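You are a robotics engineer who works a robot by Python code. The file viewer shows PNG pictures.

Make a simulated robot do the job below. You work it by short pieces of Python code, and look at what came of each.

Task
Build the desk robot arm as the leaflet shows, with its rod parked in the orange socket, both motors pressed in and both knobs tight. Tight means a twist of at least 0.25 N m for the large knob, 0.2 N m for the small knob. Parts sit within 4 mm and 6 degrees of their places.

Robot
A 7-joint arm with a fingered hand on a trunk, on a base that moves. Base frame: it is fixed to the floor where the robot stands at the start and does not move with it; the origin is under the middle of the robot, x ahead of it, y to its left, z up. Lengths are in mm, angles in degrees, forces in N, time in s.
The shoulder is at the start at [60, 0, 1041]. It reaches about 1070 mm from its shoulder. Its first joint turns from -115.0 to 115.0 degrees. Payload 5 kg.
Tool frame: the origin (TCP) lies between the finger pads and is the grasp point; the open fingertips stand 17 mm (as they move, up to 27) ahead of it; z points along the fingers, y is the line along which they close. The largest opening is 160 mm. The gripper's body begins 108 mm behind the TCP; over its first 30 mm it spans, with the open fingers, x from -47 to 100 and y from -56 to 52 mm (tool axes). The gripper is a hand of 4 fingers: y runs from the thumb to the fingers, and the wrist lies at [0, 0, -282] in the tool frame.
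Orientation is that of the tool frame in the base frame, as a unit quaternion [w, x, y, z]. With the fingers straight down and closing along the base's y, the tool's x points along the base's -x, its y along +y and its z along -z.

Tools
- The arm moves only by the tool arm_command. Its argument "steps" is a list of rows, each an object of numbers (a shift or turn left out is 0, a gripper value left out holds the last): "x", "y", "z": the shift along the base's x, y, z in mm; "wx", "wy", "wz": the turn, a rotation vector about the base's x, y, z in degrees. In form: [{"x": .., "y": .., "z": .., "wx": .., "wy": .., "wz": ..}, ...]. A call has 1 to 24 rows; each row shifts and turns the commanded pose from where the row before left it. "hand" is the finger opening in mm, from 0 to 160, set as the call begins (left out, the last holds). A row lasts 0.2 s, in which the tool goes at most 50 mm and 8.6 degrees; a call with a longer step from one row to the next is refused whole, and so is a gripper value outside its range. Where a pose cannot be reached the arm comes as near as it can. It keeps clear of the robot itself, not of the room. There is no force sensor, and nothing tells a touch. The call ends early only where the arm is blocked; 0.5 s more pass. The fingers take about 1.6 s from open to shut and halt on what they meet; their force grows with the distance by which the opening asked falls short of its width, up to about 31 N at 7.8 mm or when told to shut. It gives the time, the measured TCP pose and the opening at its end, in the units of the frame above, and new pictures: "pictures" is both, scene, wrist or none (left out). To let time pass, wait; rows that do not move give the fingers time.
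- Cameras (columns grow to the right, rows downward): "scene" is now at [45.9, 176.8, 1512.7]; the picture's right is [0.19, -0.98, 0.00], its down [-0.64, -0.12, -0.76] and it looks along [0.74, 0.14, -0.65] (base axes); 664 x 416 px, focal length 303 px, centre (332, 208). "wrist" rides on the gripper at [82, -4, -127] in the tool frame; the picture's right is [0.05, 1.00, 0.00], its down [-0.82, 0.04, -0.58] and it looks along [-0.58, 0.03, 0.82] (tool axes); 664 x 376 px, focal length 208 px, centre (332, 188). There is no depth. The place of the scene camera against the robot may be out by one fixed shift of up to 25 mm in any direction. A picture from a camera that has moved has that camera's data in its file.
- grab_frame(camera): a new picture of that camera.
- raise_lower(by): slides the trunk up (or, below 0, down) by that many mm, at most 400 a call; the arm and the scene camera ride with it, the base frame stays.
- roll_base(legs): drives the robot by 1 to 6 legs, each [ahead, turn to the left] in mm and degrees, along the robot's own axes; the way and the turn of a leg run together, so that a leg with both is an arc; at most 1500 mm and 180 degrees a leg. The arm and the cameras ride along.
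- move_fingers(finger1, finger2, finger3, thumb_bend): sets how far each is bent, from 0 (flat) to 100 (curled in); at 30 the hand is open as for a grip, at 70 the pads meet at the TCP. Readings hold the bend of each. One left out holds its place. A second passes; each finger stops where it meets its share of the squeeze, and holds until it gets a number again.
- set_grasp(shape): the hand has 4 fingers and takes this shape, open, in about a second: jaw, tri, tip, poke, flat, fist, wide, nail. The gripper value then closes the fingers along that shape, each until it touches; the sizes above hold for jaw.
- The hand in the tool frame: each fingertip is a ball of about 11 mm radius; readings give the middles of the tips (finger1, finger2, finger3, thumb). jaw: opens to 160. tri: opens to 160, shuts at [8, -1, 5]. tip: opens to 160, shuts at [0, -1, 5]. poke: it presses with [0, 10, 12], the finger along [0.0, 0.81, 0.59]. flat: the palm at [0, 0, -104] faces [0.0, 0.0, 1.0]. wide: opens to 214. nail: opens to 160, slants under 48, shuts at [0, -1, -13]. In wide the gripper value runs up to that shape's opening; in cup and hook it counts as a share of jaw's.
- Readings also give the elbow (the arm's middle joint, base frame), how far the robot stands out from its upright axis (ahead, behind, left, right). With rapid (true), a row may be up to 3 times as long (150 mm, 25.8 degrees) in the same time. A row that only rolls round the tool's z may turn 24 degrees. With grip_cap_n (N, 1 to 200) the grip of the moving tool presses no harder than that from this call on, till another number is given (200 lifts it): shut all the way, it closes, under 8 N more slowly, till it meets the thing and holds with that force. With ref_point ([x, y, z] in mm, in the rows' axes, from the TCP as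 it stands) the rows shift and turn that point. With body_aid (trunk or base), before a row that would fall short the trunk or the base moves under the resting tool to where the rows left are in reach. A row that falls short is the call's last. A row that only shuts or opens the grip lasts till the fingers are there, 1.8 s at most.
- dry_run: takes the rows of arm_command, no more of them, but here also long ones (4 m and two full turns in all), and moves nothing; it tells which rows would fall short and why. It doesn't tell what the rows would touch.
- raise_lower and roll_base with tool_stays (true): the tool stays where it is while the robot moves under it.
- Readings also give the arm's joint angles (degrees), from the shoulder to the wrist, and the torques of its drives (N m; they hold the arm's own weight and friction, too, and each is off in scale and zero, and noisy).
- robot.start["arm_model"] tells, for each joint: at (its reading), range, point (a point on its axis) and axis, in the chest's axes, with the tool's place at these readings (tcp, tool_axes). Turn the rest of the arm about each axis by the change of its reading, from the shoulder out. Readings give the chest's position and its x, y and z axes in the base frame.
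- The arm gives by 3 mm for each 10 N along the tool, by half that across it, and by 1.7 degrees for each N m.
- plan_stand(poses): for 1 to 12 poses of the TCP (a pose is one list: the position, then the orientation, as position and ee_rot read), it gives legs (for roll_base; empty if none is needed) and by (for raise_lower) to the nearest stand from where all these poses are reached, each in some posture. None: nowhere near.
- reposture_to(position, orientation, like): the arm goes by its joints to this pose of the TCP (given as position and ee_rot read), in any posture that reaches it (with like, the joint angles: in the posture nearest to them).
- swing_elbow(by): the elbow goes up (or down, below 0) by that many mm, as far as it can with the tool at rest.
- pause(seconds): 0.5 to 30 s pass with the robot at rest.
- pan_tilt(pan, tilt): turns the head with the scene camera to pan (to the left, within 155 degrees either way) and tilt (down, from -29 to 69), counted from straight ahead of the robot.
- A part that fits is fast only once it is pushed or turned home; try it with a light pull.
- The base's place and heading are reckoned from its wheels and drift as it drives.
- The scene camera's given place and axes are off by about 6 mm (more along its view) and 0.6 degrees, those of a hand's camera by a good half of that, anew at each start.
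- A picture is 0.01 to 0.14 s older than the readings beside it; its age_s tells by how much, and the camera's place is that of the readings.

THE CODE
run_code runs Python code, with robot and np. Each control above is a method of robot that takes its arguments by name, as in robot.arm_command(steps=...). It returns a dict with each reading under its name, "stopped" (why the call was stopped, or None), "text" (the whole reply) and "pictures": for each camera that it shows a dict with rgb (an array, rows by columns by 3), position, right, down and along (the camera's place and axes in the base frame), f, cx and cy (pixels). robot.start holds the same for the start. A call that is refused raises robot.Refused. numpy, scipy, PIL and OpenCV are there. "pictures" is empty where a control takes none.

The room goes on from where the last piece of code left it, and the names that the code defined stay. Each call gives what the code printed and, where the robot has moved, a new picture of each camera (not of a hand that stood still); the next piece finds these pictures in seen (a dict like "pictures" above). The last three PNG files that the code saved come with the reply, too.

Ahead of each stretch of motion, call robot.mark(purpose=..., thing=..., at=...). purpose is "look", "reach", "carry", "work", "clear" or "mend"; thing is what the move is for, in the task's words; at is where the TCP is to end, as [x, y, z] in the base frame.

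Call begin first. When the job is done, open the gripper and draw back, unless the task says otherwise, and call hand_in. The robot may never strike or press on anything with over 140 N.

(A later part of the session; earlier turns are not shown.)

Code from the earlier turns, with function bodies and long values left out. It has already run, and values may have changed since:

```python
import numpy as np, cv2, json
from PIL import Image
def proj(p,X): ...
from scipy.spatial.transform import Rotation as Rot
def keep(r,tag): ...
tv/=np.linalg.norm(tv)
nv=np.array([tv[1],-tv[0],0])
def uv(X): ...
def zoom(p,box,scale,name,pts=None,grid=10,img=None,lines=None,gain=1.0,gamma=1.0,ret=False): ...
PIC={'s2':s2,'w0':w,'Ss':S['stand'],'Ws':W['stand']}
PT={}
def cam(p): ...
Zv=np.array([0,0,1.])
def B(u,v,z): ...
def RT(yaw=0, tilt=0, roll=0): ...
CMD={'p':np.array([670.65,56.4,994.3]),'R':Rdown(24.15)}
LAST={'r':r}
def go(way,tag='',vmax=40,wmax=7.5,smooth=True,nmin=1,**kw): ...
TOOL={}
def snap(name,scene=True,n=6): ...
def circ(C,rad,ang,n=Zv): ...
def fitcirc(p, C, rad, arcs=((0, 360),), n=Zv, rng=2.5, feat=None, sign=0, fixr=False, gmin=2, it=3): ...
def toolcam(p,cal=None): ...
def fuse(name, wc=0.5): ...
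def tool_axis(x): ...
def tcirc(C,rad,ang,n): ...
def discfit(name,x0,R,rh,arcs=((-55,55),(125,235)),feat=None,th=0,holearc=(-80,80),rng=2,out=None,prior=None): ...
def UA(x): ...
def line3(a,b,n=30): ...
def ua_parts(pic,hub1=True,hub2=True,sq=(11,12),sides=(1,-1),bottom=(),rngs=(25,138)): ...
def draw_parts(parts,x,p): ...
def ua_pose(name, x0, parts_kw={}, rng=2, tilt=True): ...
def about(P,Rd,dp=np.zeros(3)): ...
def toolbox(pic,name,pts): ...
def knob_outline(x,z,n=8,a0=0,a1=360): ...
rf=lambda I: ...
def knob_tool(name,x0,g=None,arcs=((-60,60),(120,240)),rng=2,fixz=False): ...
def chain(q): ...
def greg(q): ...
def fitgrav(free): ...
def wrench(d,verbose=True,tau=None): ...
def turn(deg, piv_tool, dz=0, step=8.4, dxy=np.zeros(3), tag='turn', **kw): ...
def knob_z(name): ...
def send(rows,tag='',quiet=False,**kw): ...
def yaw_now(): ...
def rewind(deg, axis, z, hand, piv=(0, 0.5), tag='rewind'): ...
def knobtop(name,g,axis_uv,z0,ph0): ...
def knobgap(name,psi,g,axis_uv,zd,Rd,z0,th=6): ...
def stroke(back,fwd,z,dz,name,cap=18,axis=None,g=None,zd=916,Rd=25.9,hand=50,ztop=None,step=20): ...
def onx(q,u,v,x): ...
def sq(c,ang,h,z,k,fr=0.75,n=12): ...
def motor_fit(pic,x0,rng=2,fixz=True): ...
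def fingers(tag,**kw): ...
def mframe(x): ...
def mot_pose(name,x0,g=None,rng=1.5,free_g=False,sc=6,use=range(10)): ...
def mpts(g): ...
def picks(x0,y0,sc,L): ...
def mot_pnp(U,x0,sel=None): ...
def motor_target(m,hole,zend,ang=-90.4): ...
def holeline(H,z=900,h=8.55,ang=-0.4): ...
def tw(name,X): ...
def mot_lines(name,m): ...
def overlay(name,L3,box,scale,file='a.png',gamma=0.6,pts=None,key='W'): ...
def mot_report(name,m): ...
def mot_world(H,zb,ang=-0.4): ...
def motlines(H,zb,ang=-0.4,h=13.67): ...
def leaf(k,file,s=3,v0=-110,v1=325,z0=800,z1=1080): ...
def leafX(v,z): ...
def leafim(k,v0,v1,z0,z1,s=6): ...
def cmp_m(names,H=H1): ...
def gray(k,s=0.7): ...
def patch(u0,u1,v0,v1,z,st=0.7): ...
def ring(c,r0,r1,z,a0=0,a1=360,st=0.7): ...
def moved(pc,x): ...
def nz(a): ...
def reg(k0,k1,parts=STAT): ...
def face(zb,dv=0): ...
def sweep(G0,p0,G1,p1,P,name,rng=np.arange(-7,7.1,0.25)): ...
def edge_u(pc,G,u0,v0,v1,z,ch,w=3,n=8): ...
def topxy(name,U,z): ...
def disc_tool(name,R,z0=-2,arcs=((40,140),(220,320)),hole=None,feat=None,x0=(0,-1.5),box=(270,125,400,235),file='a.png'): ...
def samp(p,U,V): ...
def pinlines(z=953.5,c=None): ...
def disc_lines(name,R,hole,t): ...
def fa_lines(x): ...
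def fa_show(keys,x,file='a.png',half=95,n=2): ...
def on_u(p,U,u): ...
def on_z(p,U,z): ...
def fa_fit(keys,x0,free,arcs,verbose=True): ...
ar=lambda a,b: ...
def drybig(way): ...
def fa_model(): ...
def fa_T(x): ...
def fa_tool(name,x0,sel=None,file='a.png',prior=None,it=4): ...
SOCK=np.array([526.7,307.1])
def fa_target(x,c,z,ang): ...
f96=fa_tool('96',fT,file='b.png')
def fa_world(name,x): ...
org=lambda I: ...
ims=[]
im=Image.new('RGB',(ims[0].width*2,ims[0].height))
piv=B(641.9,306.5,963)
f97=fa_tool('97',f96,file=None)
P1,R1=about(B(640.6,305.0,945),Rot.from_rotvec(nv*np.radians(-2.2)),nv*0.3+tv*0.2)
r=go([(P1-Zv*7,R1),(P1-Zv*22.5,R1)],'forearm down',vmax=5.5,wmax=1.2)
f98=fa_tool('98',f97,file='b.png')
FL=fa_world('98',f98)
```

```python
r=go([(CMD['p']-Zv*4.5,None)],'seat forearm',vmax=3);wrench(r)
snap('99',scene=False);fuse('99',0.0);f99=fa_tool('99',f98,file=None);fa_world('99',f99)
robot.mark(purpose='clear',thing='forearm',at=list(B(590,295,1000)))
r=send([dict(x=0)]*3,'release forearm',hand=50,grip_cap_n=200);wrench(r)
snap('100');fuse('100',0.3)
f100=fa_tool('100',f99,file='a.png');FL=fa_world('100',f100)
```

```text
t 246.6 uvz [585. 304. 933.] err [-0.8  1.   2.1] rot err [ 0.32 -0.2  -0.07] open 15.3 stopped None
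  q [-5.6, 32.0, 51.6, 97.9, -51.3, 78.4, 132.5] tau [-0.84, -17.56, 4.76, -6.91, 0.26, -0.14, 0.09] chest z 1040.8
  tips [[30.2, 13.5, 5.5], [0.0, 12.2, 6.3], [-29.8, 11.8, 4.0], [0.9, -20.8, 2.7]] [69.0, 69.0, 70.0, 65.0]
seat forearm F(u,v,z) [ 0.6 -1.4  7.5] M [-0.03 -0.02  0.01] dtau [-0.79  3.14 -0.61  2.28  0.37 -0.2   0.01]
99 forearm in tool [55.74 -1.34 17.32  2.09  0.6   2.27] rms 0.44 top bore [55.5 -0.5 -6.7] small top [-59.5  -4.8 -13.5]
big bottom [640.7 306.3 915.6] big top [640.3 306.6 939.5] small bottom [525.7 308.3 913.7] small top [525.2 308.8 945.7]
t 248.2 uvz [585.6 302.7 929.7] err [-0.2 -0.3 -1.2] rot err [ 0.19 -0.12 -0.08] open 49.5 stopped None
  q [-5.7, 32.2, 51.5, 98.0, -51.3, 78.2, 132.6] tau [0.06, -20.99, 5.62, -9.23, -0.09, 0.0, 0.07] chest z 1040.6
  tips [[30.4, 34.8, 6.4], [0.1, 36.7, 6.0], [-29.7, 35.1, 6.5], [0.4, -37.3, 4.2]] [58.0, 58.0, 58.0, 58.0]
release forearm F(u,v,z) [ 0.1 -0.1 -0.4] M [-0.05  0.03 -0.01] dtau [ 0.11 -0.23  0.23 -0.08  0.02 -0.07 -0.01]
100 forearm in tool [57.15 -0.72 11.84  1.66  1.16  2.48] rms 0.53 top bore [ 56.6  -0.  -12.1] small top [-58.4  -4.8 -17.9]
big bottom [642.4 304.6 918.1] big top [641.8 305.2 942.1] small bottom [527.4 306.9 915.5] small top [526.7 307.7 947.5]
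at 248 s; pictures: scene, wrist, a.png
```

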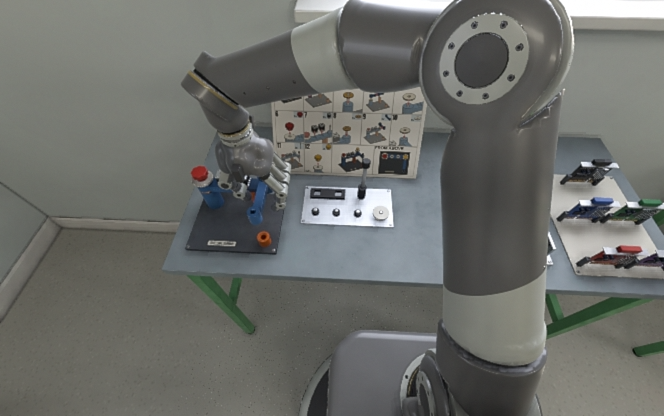

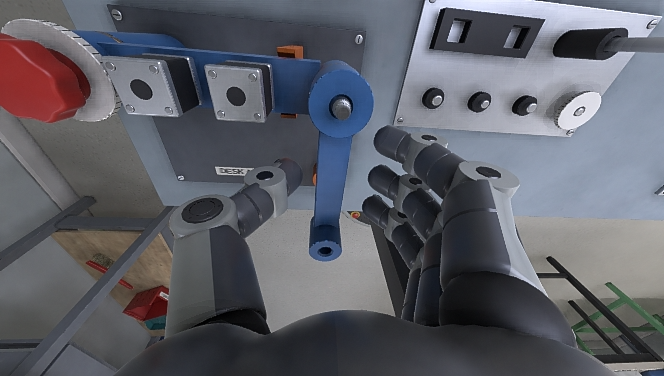

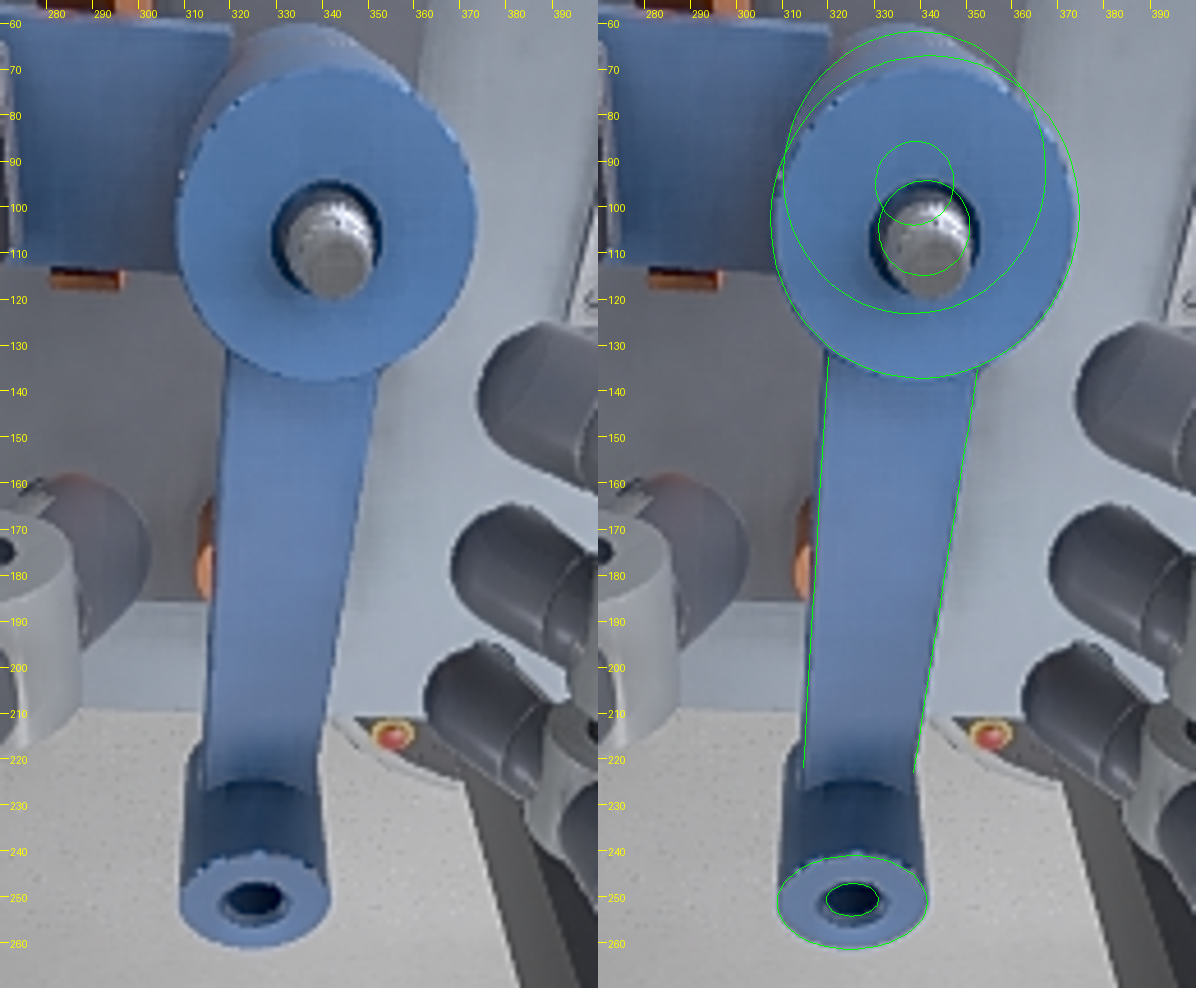

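```python
RW=RT(-186,-6,0)
c=uv(CMD['p'])
r=go([(B(c[0],c[1],965),None),(B(590,280,1000),RT(-181,-1,0))],'clear forearm',vmax=25,quiet=True)
snap('101');fuse('101',0.3)
robot.mark(purpose='reach',thing='small white disc',at=list(B(623.7,7.5,816)))
r=robot.set_grasp(shape='nail');r['tag']='nail';keep(r,'nail');LAST['r']=r
way=[(B(590,140,1000),RT(-183,-4,0)),(B(608,15,950),RW),(B(620,7,858),RW)]
drybig(way+[(B(623.7,7,816),RW)])
r=go(way,'over w2',vmax=30,hand=50)
wrench(r);snap('102');fuse('102',0.4)
pc=cam('W102');A_=np.arange(0,361,5.)
zoom(pc,(270,90,400,220),7,'a.png',gamma=0.8,lines=[proj(pc,circ(B(623.7,9.3,818.4),rr,A_)) for rr in (22,5.6)])
```

```text
every row is in reach
fingertips at the last pose, as now bent (base frame): [[629.0, 159.0, 829.0], [593.0, 180.0, 807.0], [572.0, 145.0, 819.0], [537.0, 349.0, 809.0]]
t 254.5 uvz [621.7   5.7 855.8] err [ 1.7 -1.3 -2.2] rot err [ 0.2  -0.01 -0.23] open 50.3 stopped None
  q [30.4, 16.6, 44.3, 127.3, -33.4, 42.9, 114.4] tau [0.03, -14.34, 2.27, -8.57, -0.11, -0.16, 0.04] chest z 1040.7
  tips [[30.1, 122.7, -13.0], [0.0, 35.1, -9.6], [-29.9, 125.1, -15.2], [0.1, -37.3, -13.8]] [2.0, 61.0, 2.0, 45.0]
over w2 F(u,v,z) [-0.3 -0.3 -0.6] M [-0.   -0.19 -0.02] dtau [ 0.08  0.38  0.29 -0.39  0.05  0.1  -0.03]
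at 255 s; pictures: scene, wrist, a.png
```

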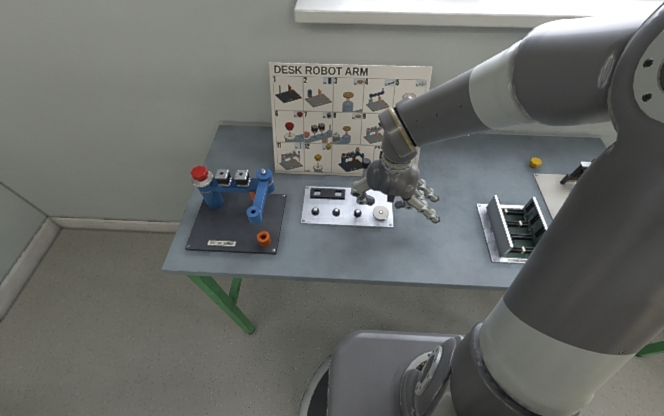

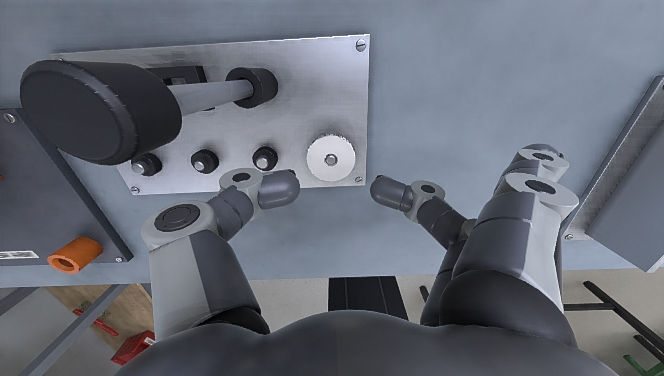

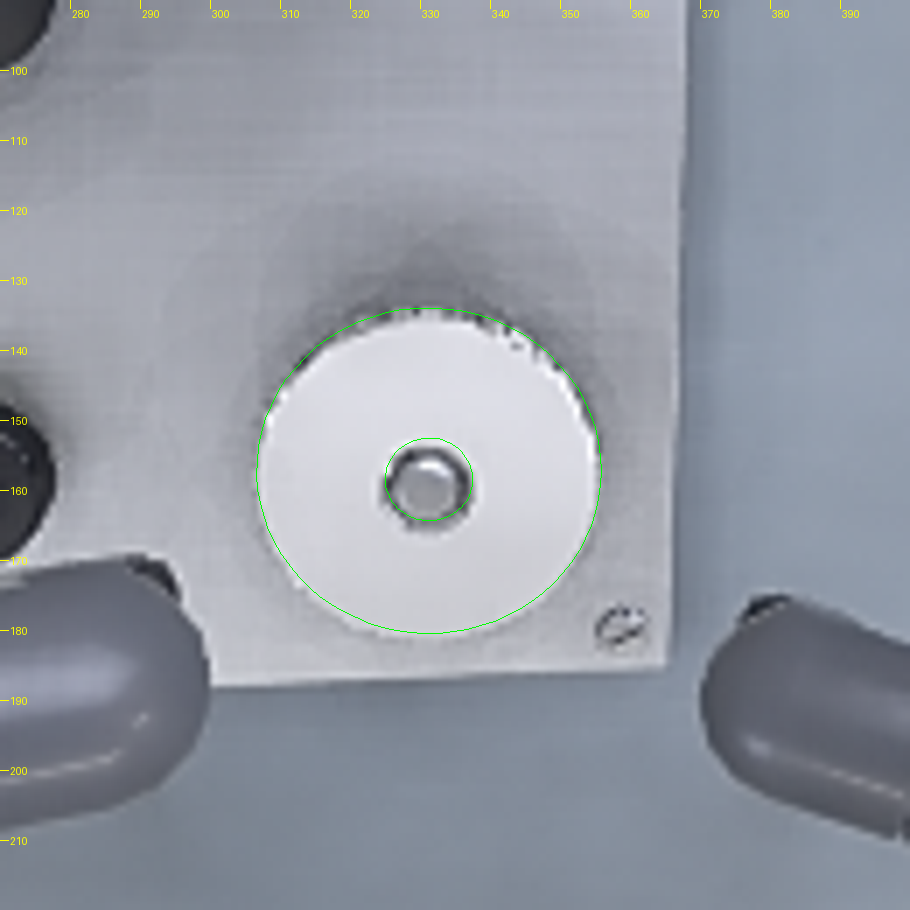

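```python
off=uv(TOOL['102']['fp'])-uv(TOOL['102']['cp']);print(off)
RW=RT(-186,-5,-1.2)
tgt=B(622.8,9.3,818.4)-RW.apply([0,-1.7,-2.4]);c=uv(tgt)-[off[0]*0.6-0.2,off[1]*0.6,-1.0];print(c)
r=go([(B(*c),RW)],'at w2',vmax=13);wrench(r)
r=send([dict(x=0)]*6,'grip w2',hand=28,grip_cap_n=5.5);wrench(r)
snap('103',scene=False);fuse('103',0.4)
pc=cam('W103')
zoom(pc,(270,125,400,235),8,'a.png',gamma=0.8,lines=[proj(pc,circ(B(622.8,9.3,818.4),rr,A_)) for rr in (22,5.6)])
```

```text
[ 0.5 -0.4 -0.9]
[622.7    7.74 817.  ]
t 256.0 uvz [621.7   5.2 815.7] err [-1.  -2.5 -1.3] rot err [-0.09  0.07 -0.08] open 50.3 stopped None
  q [24.9, 22.7, 39.9, 127.2, -41.6, 40.2, 123.6] tau [0.02, -17.01, 2.52, -6.78, -0.16, -0.2, 0.11] chest z 1041.3
  tips [[30.1, 122.7, -13.0], [0.0, 35.1, -9.6], [-29.9, 125.1, -15.2], [0.1, -37.3, -13.8]] [2.0, 61.0, 2.0, 45.0]
at w2 F(u,v,z) [0.5 0.1 0.4] M [0.   0.19 0.03] dtau [ 0.07 -0.23 -0.08  0.44 -0.01 -0.04  0.04]
t 258.3 uvz [622.    5.6 815.9] err [-0.7 -2.1 -1.1] rot err [-0.09  0.07 -0.08] open 35.3 stopped None
  q [24.9, 22.7, 40.0, 127.2, -41.5, 40.2, 123.6] tau [0.61, -15.91, 1.88, -6.63, -0.25, 0.3, 0.09] chest z 1041.3
  tips [[29.8, 98.3, 3.9], [-0.2, 27.0, -13.6], [-30.0, 100.3, 2.6], [-0.6, -30.7, -14.0]] [24.0, 67.0, 23.0, 50.0]
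grip w2 F(u,v,z) [0.4 1.4 1.3] M [ 0.08 -0.14  0.03] dtau [ 0.66  0.85 -0.72  0.59 -0.1   0.46  0.02]
at 258 s; pictures: scene, wrist, a.png
```

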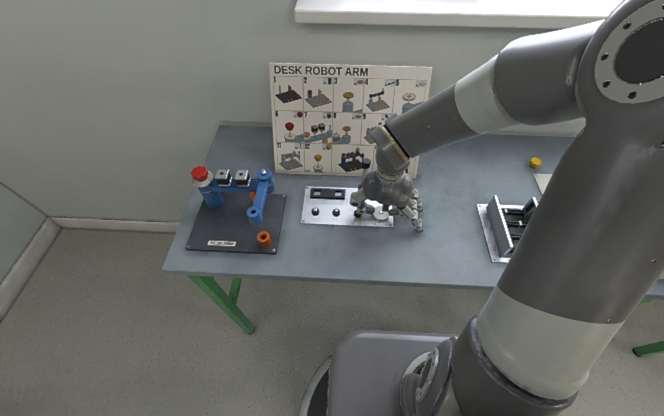

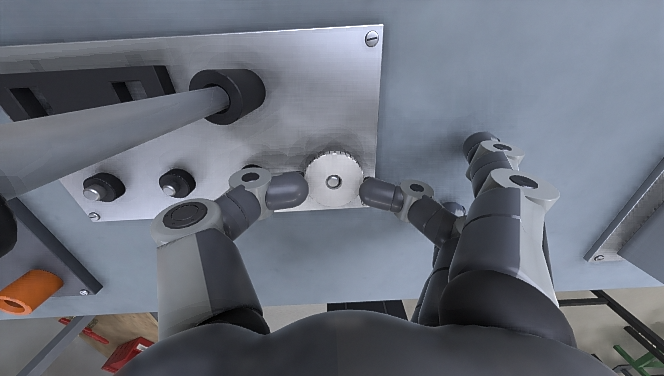

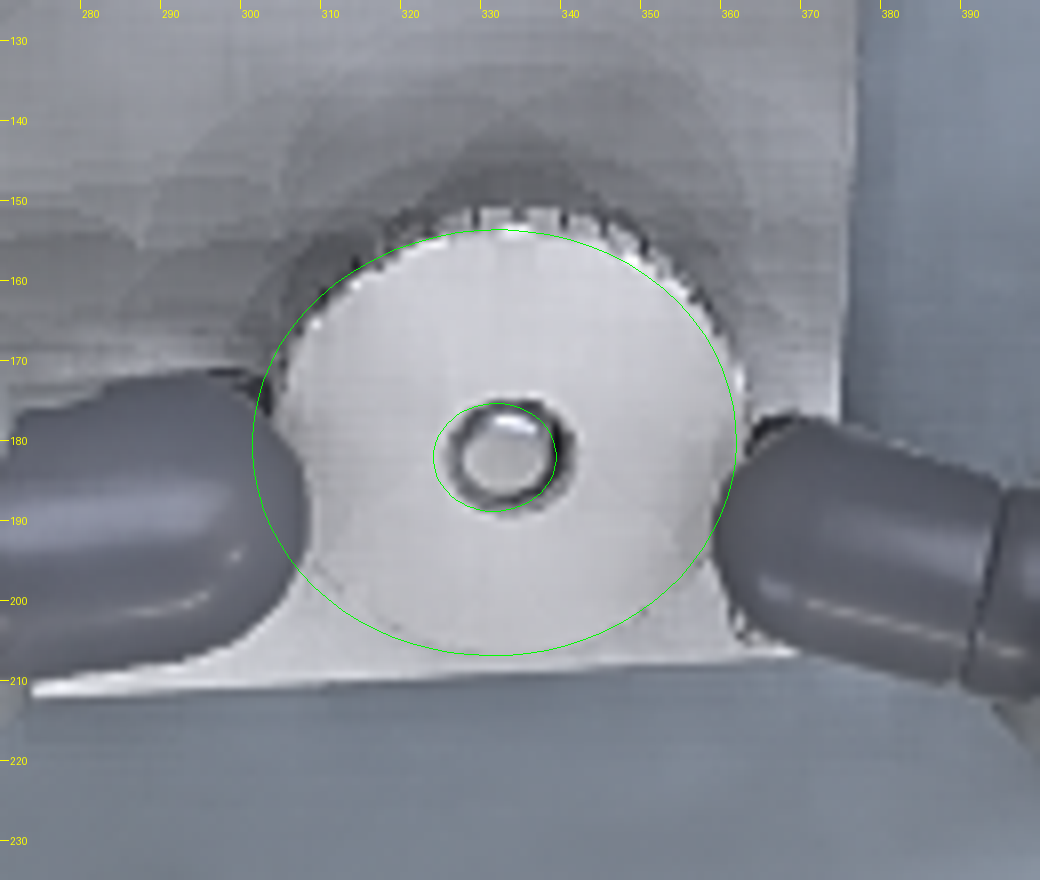

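```python
robot.mark(purpose='carry',thing='small white disc',at=list(B(641,305,942)))
r=go([(CMD['p']+Zv*22,None)],'lift w2',vmax=7)
wrench(r);snap('104',scene=False);fuse('104',0.4)
def disc_lines2(name,R,hole,t,n,tool=False):
    n=np.array(n)/np.linalg.norm(n);a=np.cross([0,1,0],n);a/=np.linalg.norm(a);b=np.cross(n,a);s=np.radians(np.arange(0,361,5))
    L=[np.array(t)+rr*(np.outer(np.cos(s),a)+np.outer(np.sin(s),b)) for rr in (R,hole)]
    return L if tool else [tw(name,l) for l in L]
nW=RW.inv().apply([0,0,-1]);tW=[0.3,-0.8,-2.6]
q=toolcam(PIC['W104'])
zoom(q,(270,125,400,235),8,'a.png',gamma=0.8,lines=[proj(q,l) for l in disc_lines2('104',21.7,5.6,tW,nW,True)])
```

```text
t 259.6 uvz [622.9   8.4 837.3] err [ 0.2  0.7 -1.7] rot err [-0.17 -0.06 -0.33] open 34.4 stopped None
  q [26.8, 20.1, 41.9, 126.5, -38.6, 43.1, 119.5] tau [-0.12, -15.55, 2.39, -7.84, -0.05, -0.12, 0.08] chest z 1041.3
  tips [[30.4, 97.5, 2.6], [0.0, 26.5, -12.2], [-30.0, 100.3, 2.6], [-0.6, -30.7, -14.0]] [25.0, 67.0, 23.0, 51.0]
lift w2 F(u,v,z) [-0.3 -0.3  0.4] M [-0.05 -0.14  0.02] dtau [-0.07  0.45  0.02 -0.11  0.11  0.06  0.01]
at 260 s; pictures: scene, wrist, a.png
```

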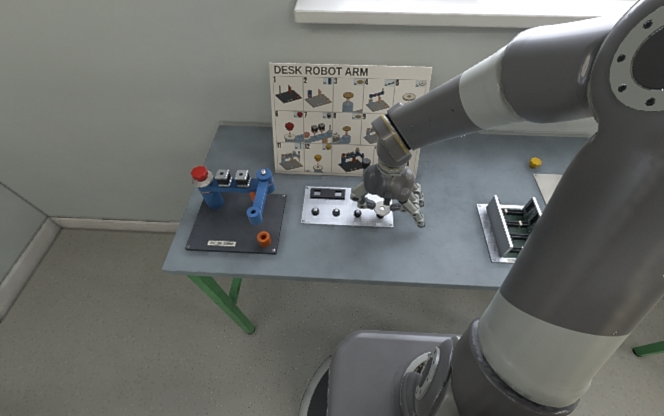

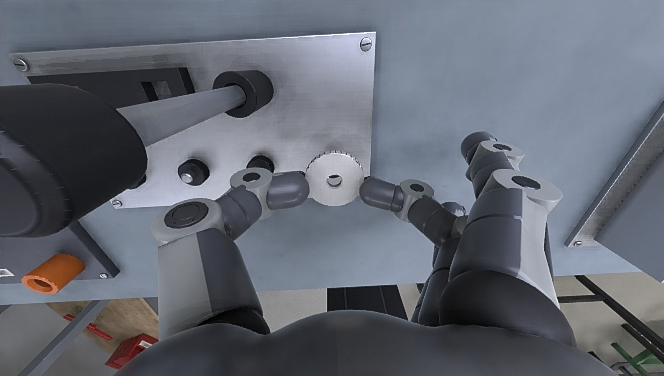

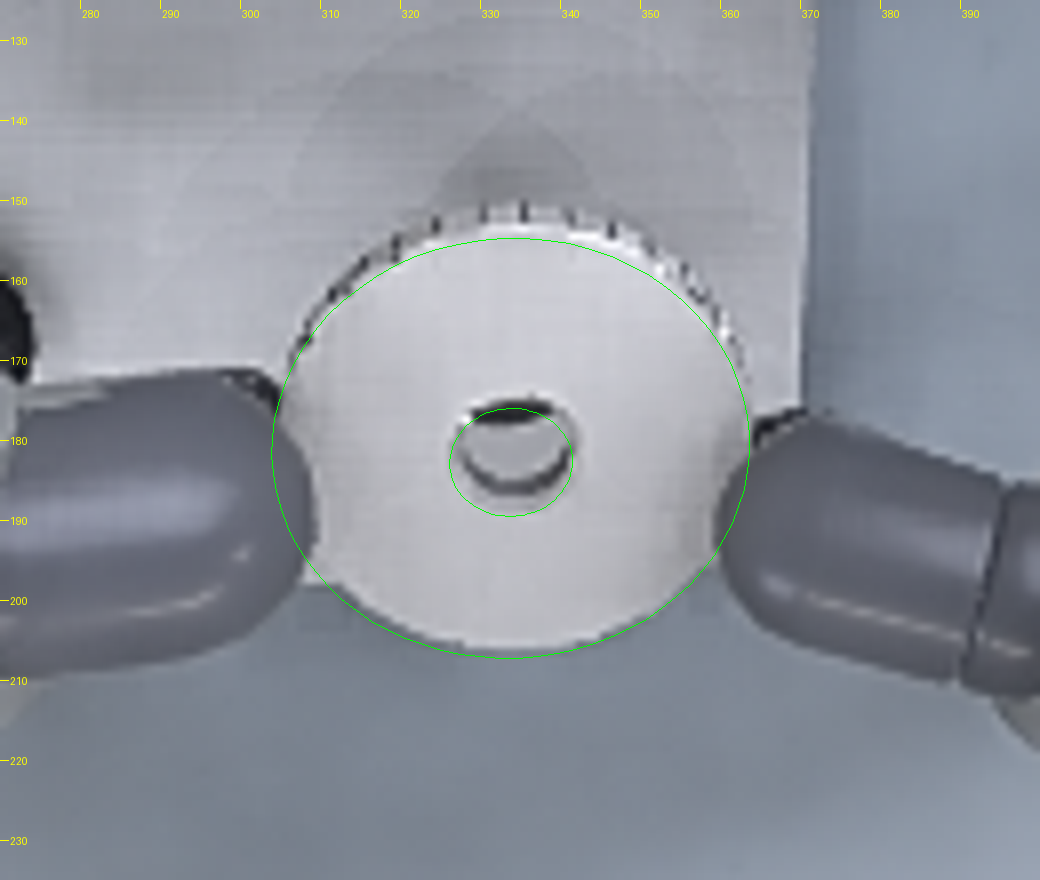

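```python
tW=[0.9,-0.6,-2.4]
PIN2=np.array([640.7,305.6])  # the pin as seen from this hand angle
c=uv(B(*PIN2,966.5)-RW.apply(tW))+[0.5,0,1.2];print(c)
r=go([(B(614,22,895),None),(B(612,140,968),None),(B(634,275,986),None),(B(c[0],c[1],978),None),(B(*c),None)],'w2 over pin',vmax=30)
wrench(r);snap('105');fuse('105',0.3)
print(uv(tw('105',tW)))
A_=np.arange(0,361,10.)
overlay('105',[circ(B(*PIN2,953.5),3.1,A_),circ(B(*PIN2,938.5),17.9,A_),circ(B(*PIN2,938.5),6.5,A_)]+disc_lines2('105',21.7,5.6,tW,nW),(295,115,375,215),10)
```

```text
[640.4 305.  965.2]
t 262.9 uvz [639.6 304.8 962.6] err [-0.8 -0.2 -2.6] rot err [-0.19  0.05 -0.2 ] open 33.9 stopped None
  q [-7.8, 31.4, 46.9, 91.3, -52.3, 79.6, 135.1] tau [0.6, -22.2, 4.82, -9.64, -0.12, -0.13, 0.11] chest z 1041.4
  tips [[30.4, 97.5, 2.6], [0.0, 26.5, -12.2], [-30.0, 100.3, 2.6], [-0.6, -30.7, -14.0]] [25.0, 67.0, 23.0, 51.0]
w2 over pin F(u,v,z) [0.  0.5 0.2] M [-0.2  -0.03  0.03] dtau [ 0.65 -0.07 -0.05  0.19  0.11 -0.03  0.04]
[640.5 306.1 965.7]
at 263 s; pictures: scene, wrist, a.png
```

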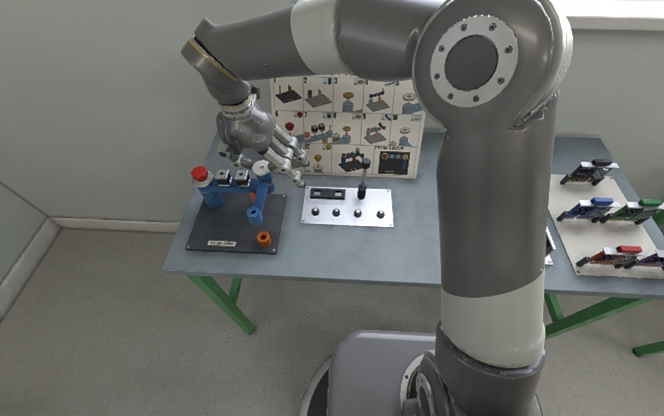

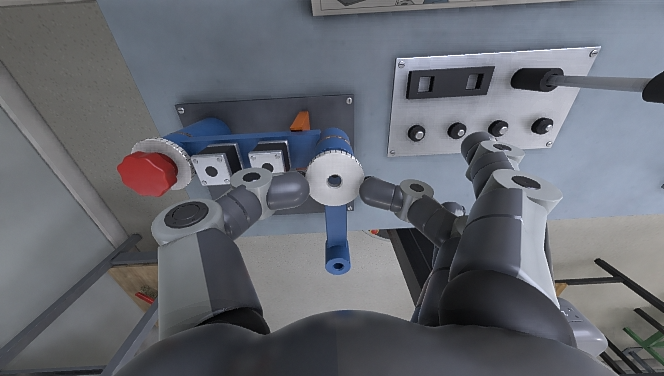

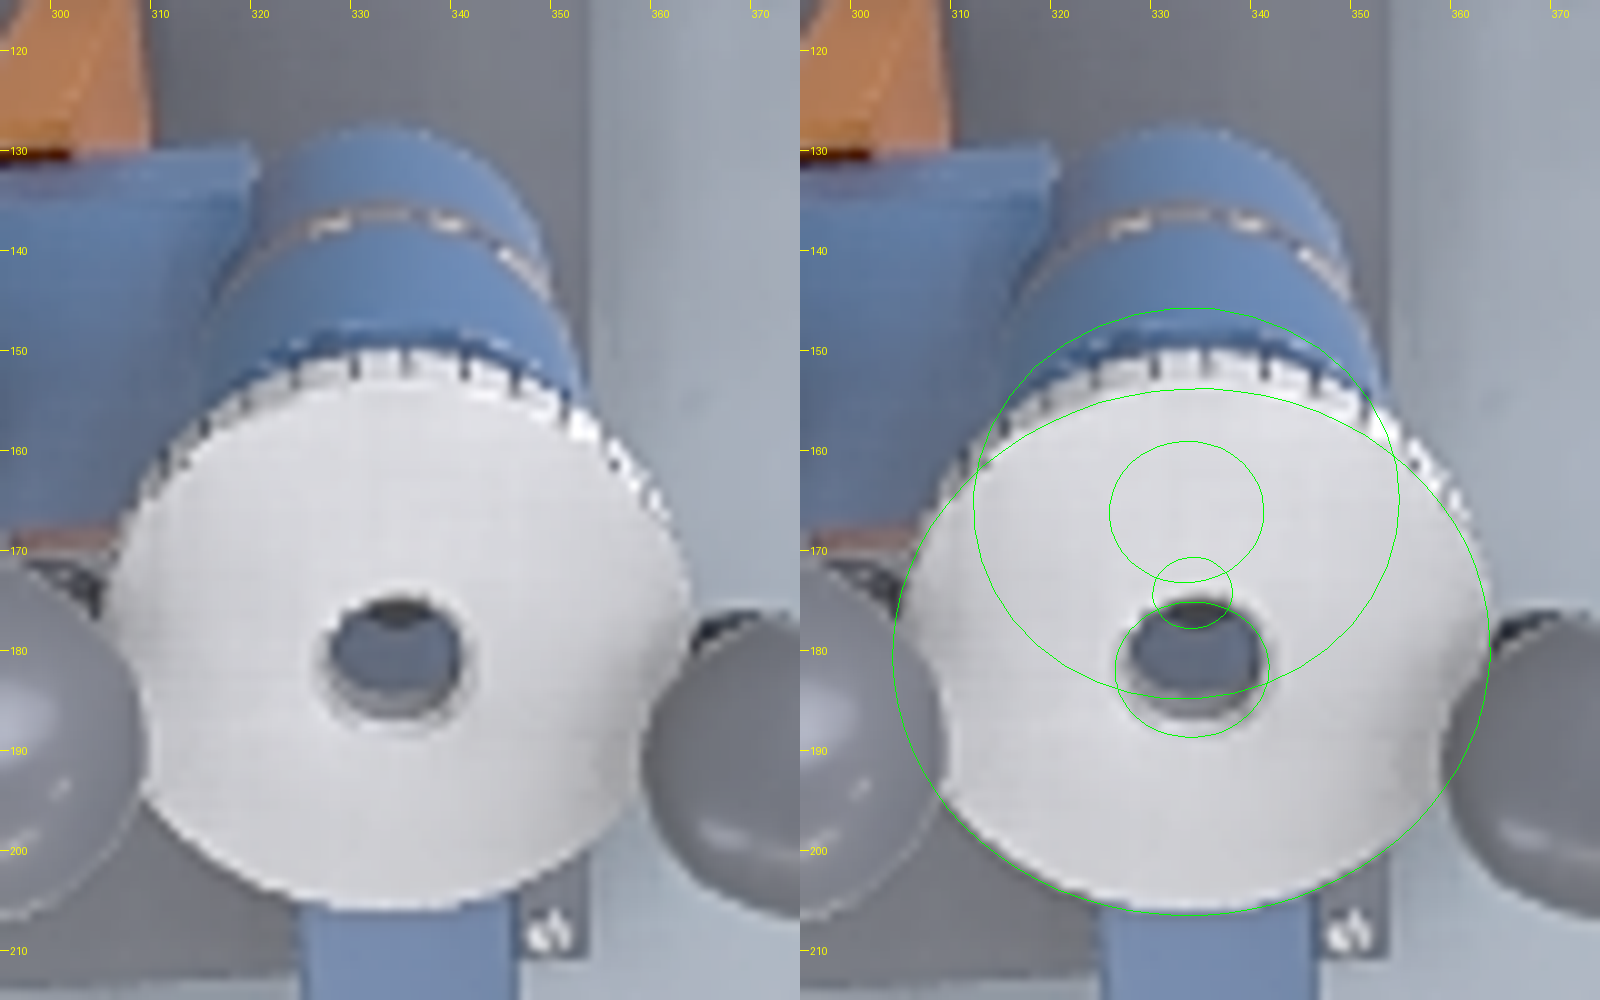

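```python
c=uv(CMD['p'])+[0.1,-0.6,0]
r=go([(B(c[0],c[1],c[2]-5),None),(B(c[0],c[1],c[2]-19),None)],'w2 down',vmax=5)
wrench(r);snap('106',scene=False);fuse('106',0.3)
print(uv(tw('106',tW)))
overlay('106',[circ(B(*PIN2,953.5),3.1,A_),circ(B(*PIN2,912),17.9,A_)]+disc_lines2('106',21.7,5.6,tW,nW),(295,125,375,225),10)
```

```text
t 264.1 uvz [641.  304.6 945.1] err [ 0.5  0.2 -1.1] rot err [-0.08  0.07 -0.19] open 33.7 stopped None
  q [-6.8, 32.7, 47.9, 92.8, -53.3, 77.4, 137.2] tau [1.46, -21.63, 3.69, -8.64, -0.49, 0.37, 0.06] chest z 1040.8
  tips [[30.4, 97.5, 2.6], [0.0, 26.5, -12.2], [-30.0, 100.3, 2.6], [0.2, -30.7, -13.0]] [25.0, 67.0, 23.0, 51.0]
w2 down F(u,v,z) [-0.1  3.1  1.1] M [-0.08 -0.05 -0.01] dtau [ 1.51  0.57 -1.49  0.97 -0.27  0.47 -0.01]
[641.2 305.8 947.8]
at 264 s; pictures: scene, wrist, a.png
```

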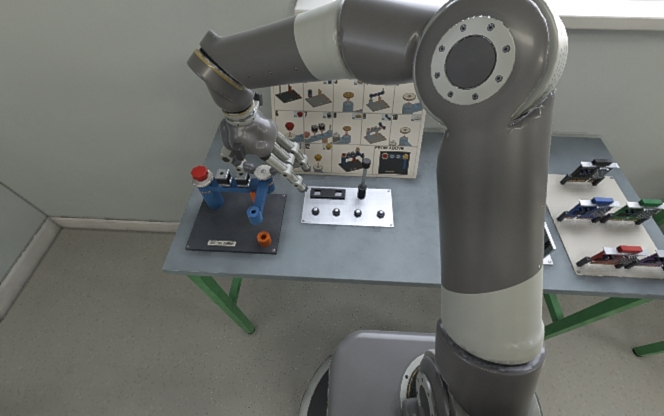

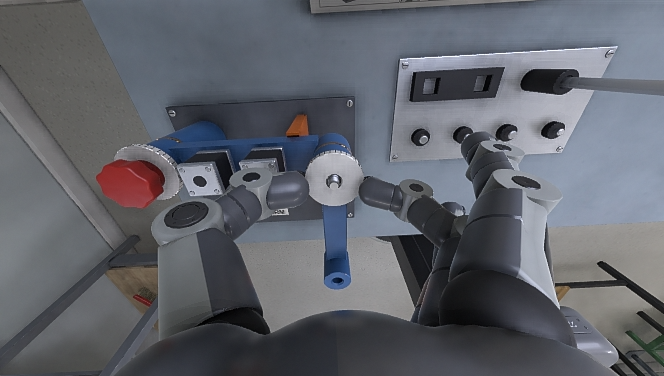

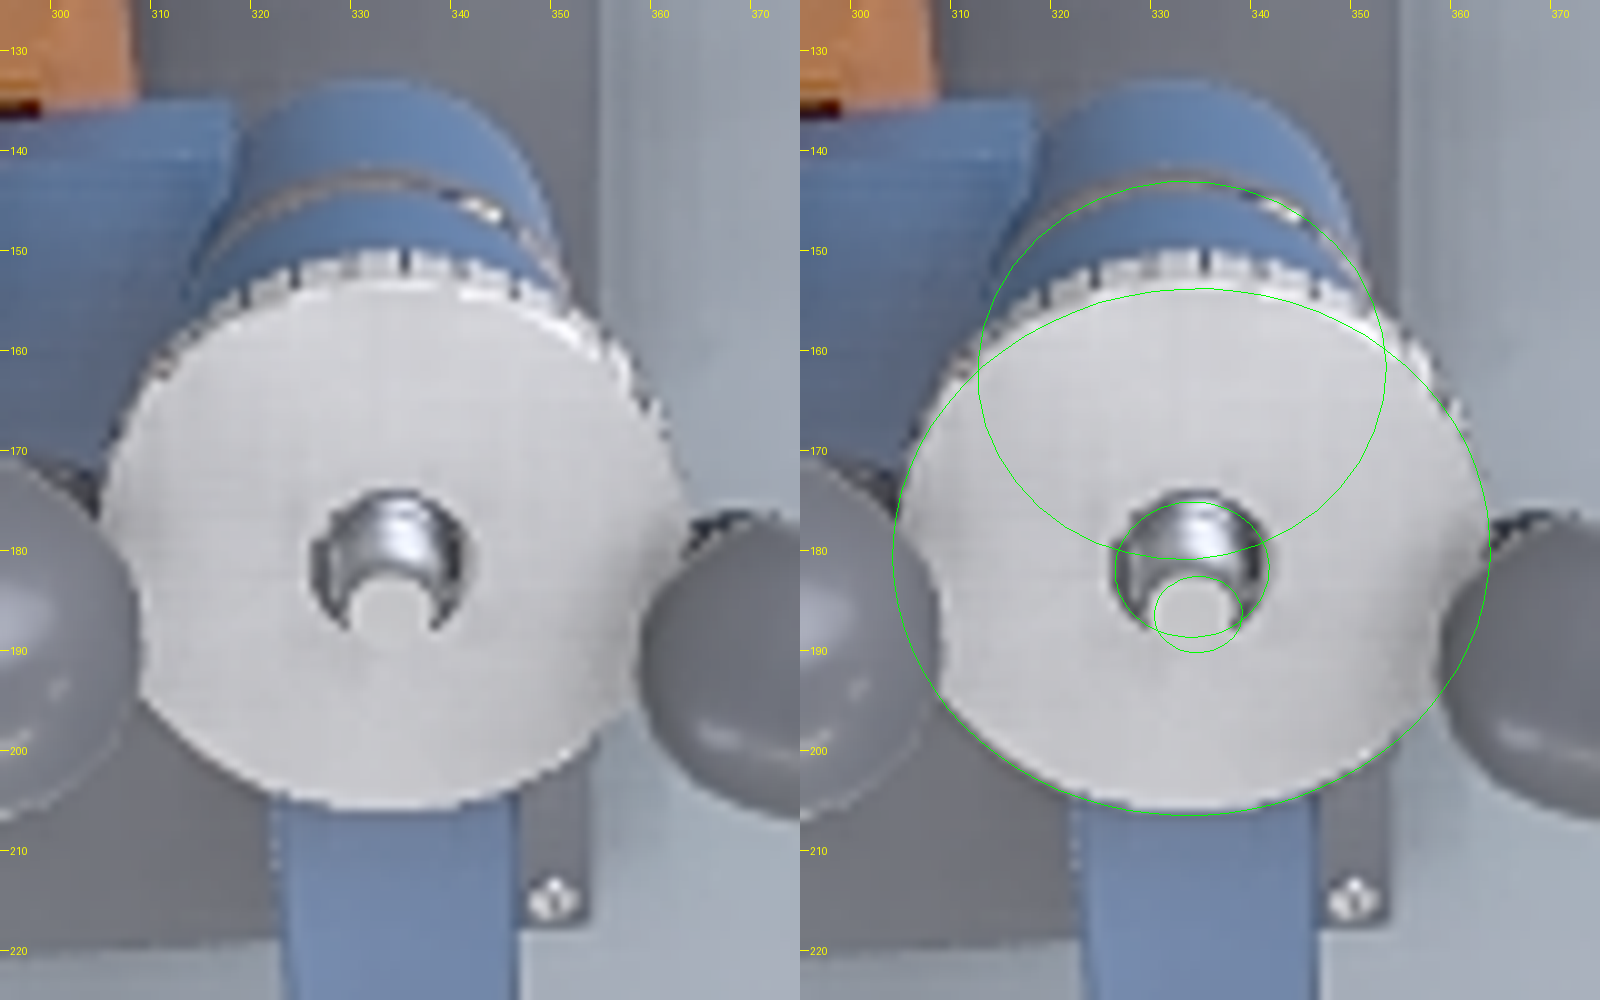

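```python
c=uv(CMD['p'])
r=go([(B(c[0],c[1]+0.6,c[2]-2.2),None)],'w2 seat',vmax=3);wrench(r)
robot.mark(purpose='clear',thing='small white disc',at=list(B(645,280,1005)))
r=send([dict(x=0)]*3,'release w2',hand=52,grip_cap_n=200);wrench(r)
snap('107');fuse('107',0.3)
overlay('107',[circ(B(*PIN2,953.5),3.1,A_),circ(B(*PIN2,912),17.9,A_),circ(B(*PIN2,945),21.7,A_),circ(B(*PIN2,945),5.6,A_)],(295,125,375,225),10)
# rod in recent pictures
ims=[]
for n in ['85','102','104','105']:
    pc=cam('W'+n);L=[proj(pc,circ(B(686.7,57.7,z),rr,A_)) for z,rr in ((946.3,9.5),(926.3,9.5),(845,4.5),(845,10),(804,10))]
    a=np.concatenate(L);lo=a.min(0)-10;hi=a.max(0)+10;c_=(lo+hi)/2;s=(hi-lo).max()/2
    ims.append(zoom(pc,(c_[0]-s,c_[1]-s/2,c_[0]+s,c_[1]+s/2),800/(2*s),'',gamma=0.6,ret=True,lines=L,grid=20).resize((800,400)))
im=Image.new('RGB',(1600,800))
for i,a in enumerate(ims): im.paste(a,((i%2)*800,(i//2)*400))
im.save('b.png')
```

```text
t 264.5 uvz [640.5 304.4 944.2] err [ 0.  -0.6  0.2] rot err [-0.06 -0.04 -0.19] open 34.2 stopped None
  q [-7.0, 32.8, 47.8, 92.8, -53.4, 77.2, 137.4] tau [0.08, -20.74, 4.2, -8.14, -0.3, 0.12, 0.07] chest z 1040.8
  tips [[30.4, 97.5, 2.6], [0.0, 26.5, -12.2], [-30.0, 100.3, 2.6], [0.2, -29.9, -13.4]] [25.0, 67.0, 23.0, 51.0]
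w2 seat F(u,v,z) [0.3 0.9 3.3] M [0.07 0.08 0.  ] dtau [ 0.13  1.51 -0.99  1.47 -0.07  0.22  0.  ]
t 266.4 uvz [640.  304.2 942.9] err [-0.5 -0.8 -1.1] rot err [-0.08  0.07 -0.19] open 51.7 stopped None
  q [-7.0, 32.9, 47.8, 92.9, -53.4, 77.2, 137.4] tau [0.17, -22.43, 5.57, -9.81, -0.23, -0.16, 0.09] chest z 1040.8
  tips [[30.5, 124.8, -15.1], [0.1, 35.2, -9.2], [-29.5, 118.0, -8.7], [-0.3, -38.0, -10.8]] [2.0, 60.0, 6.0, 44.0]
release w2 F(u,v,z) [-0.  -0.2 -0.5] M [-0.02  0.02  0.02] dtau [ 0.22 -0.17  0.37 -0.23 -0.01 -0.06  0.02]
at 266 s; pictures: scene, wrist, a.png, b.png
```

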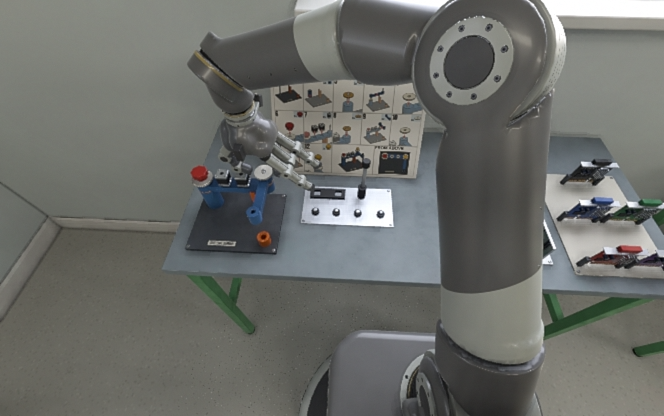

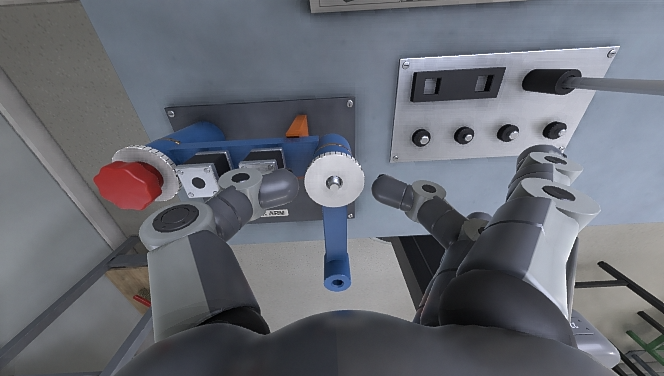

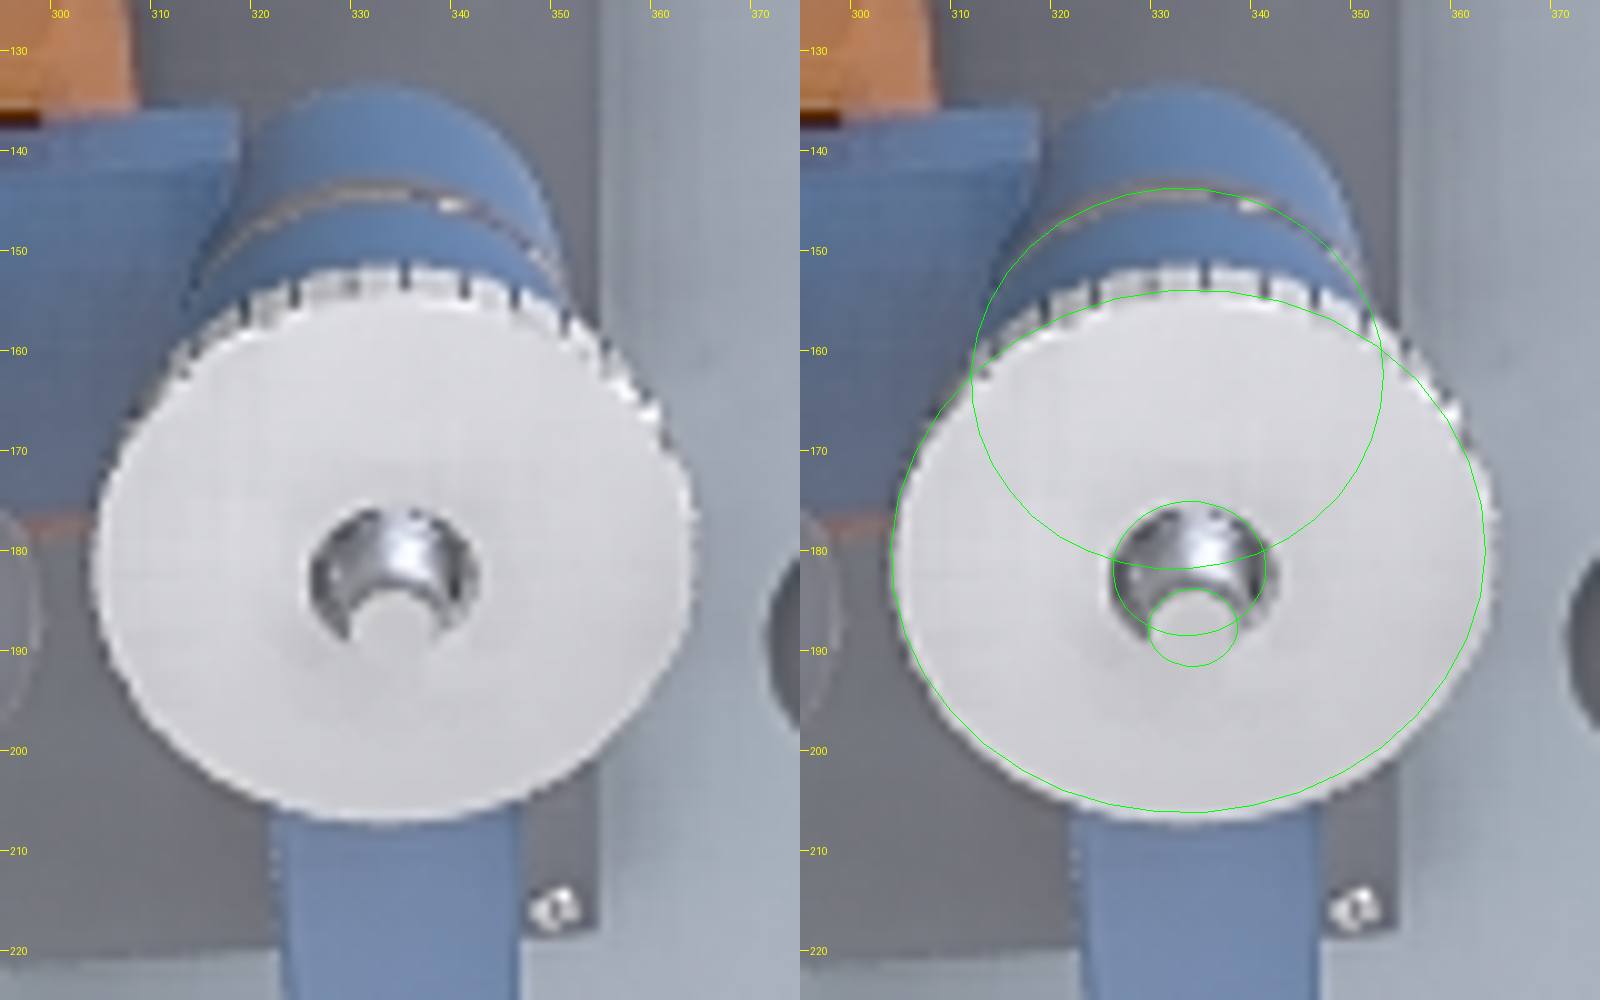

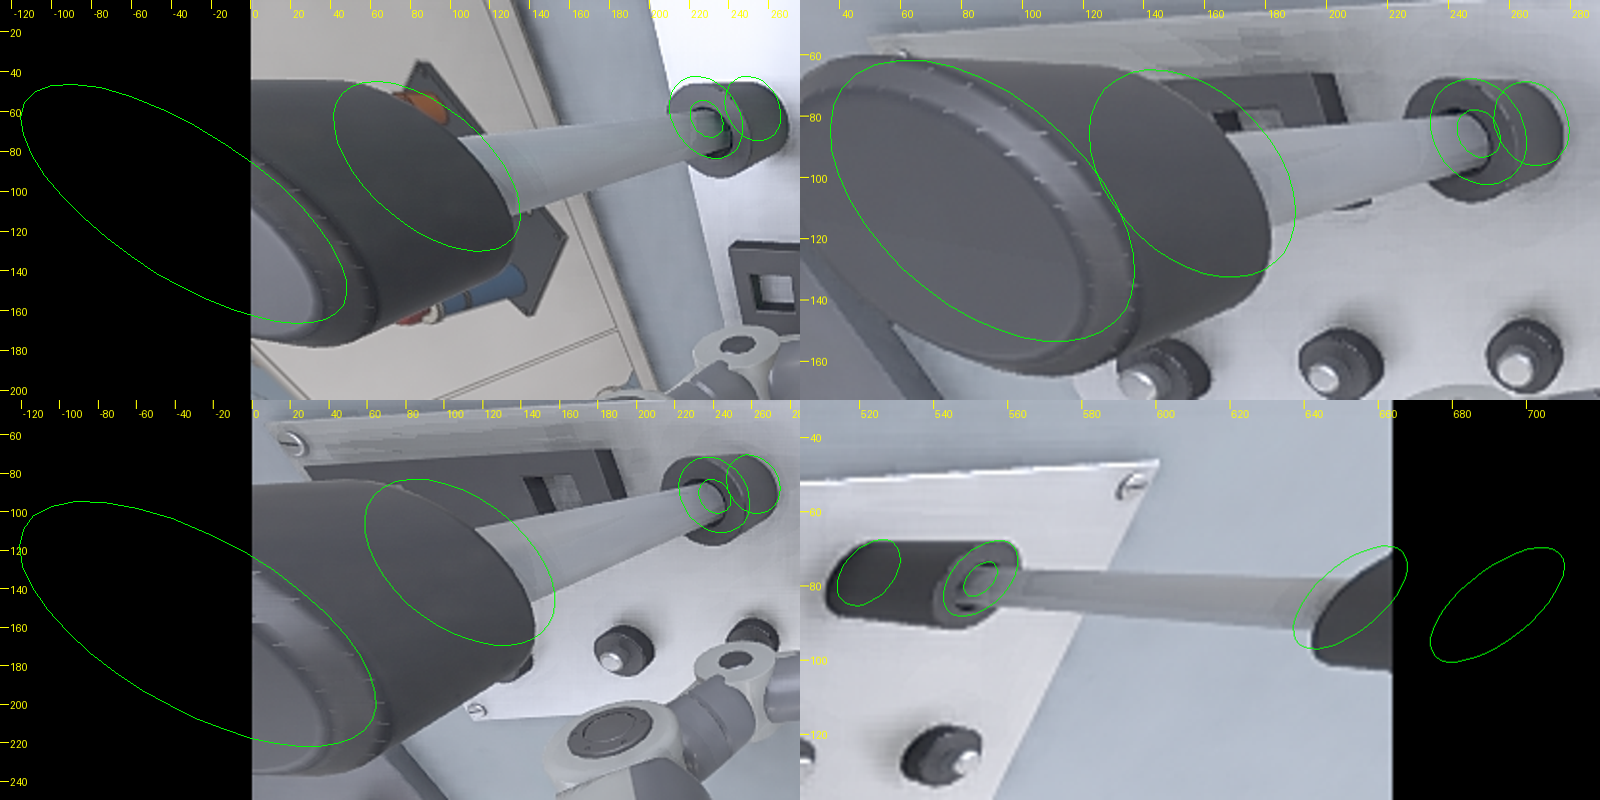

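```python
RR=RT(-180,0,0)
c=uv(CMD['p'])
r=go([(B(c[0],c[1],968),None),(B(648,275,1003),RT(-184,-3,0))],'clear w2',vmax=25,quiet=True)
snap('108');fuse('108',0.3)
robot.mark(purpose='reach',thing='rod',at=list(B(685.5,58.5,941)))
r=robot.set_grasp(shape='tip');r['tag']='tip';keep(r,'tip');LAST['r']=r
way=[(B(675,130,1005),RR),(B(685.5,62,992),RR),(B(685.6,58.5,975),RR)]
drybig(way+[(B(685.6,58.5,941),RR),(B(685.6,58.5,1000),RR),(B(600,200,1105),RR),(B(526,307,1100),RR),(B(526,307,961),RR)])
r=go(way,'over rod',vmax=30,hand=42)
wrench(r);snap('109');fuse('109',0.4)
pc=cam('W109')
def rodlines(c,tilt=(0,0)):
    P=lambda z:B(c[0]+(z-946.3)*tilt[0],c[1]+(z-946.3)*tilt[1],z)
    return [circ(P(z),rr,A_) for z,rr in ((946.3,8.3),(944.8,10),(926.3,10),(845,4.5),(845,12),(804,12))]
overlay('109',rodlines((685.5,59.3)),(290,85,380,195),9)
```

```text
every row is in reach
fingertips at the last pose, as now bent (base frame): [[430.0, 395.0, 974.0], [388.0, 416.0, 952.0], [375.0, 370.0, 974.0], [314.0, 578.0, 954.0]]
t 270.9 uvz [684.7  58.4 973.5] err [-0.9 -0.1 -1.5] rot err [0.18 0.27 0.04] open 41.7 stopped None
  q [27.9, 22.3, 51.2, 102.3, -40.3, 76.2, 97.7] tau [-0.19, -17.38, 2.92, -9.79, -0.17, -0.11, 0.1] chest z 1041.3
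  tips [[29.6, 122.5, -13.4], [0.0, 22.3, 4.0], [-30.5, 122.1, -12.7], [-0.2, -35.9, 2.6]] [4.0, 65.0, 4.0, 57.0]
over rod F(u,v,z) [-0.4  0.5  1. ] M [-0.06 -0.04  0.03] dtau [-0.14  0.19 -0.74  0.21 -0.06 -0.04  0.02]
at 271 s; pictures: scene, wrist, a.png
```

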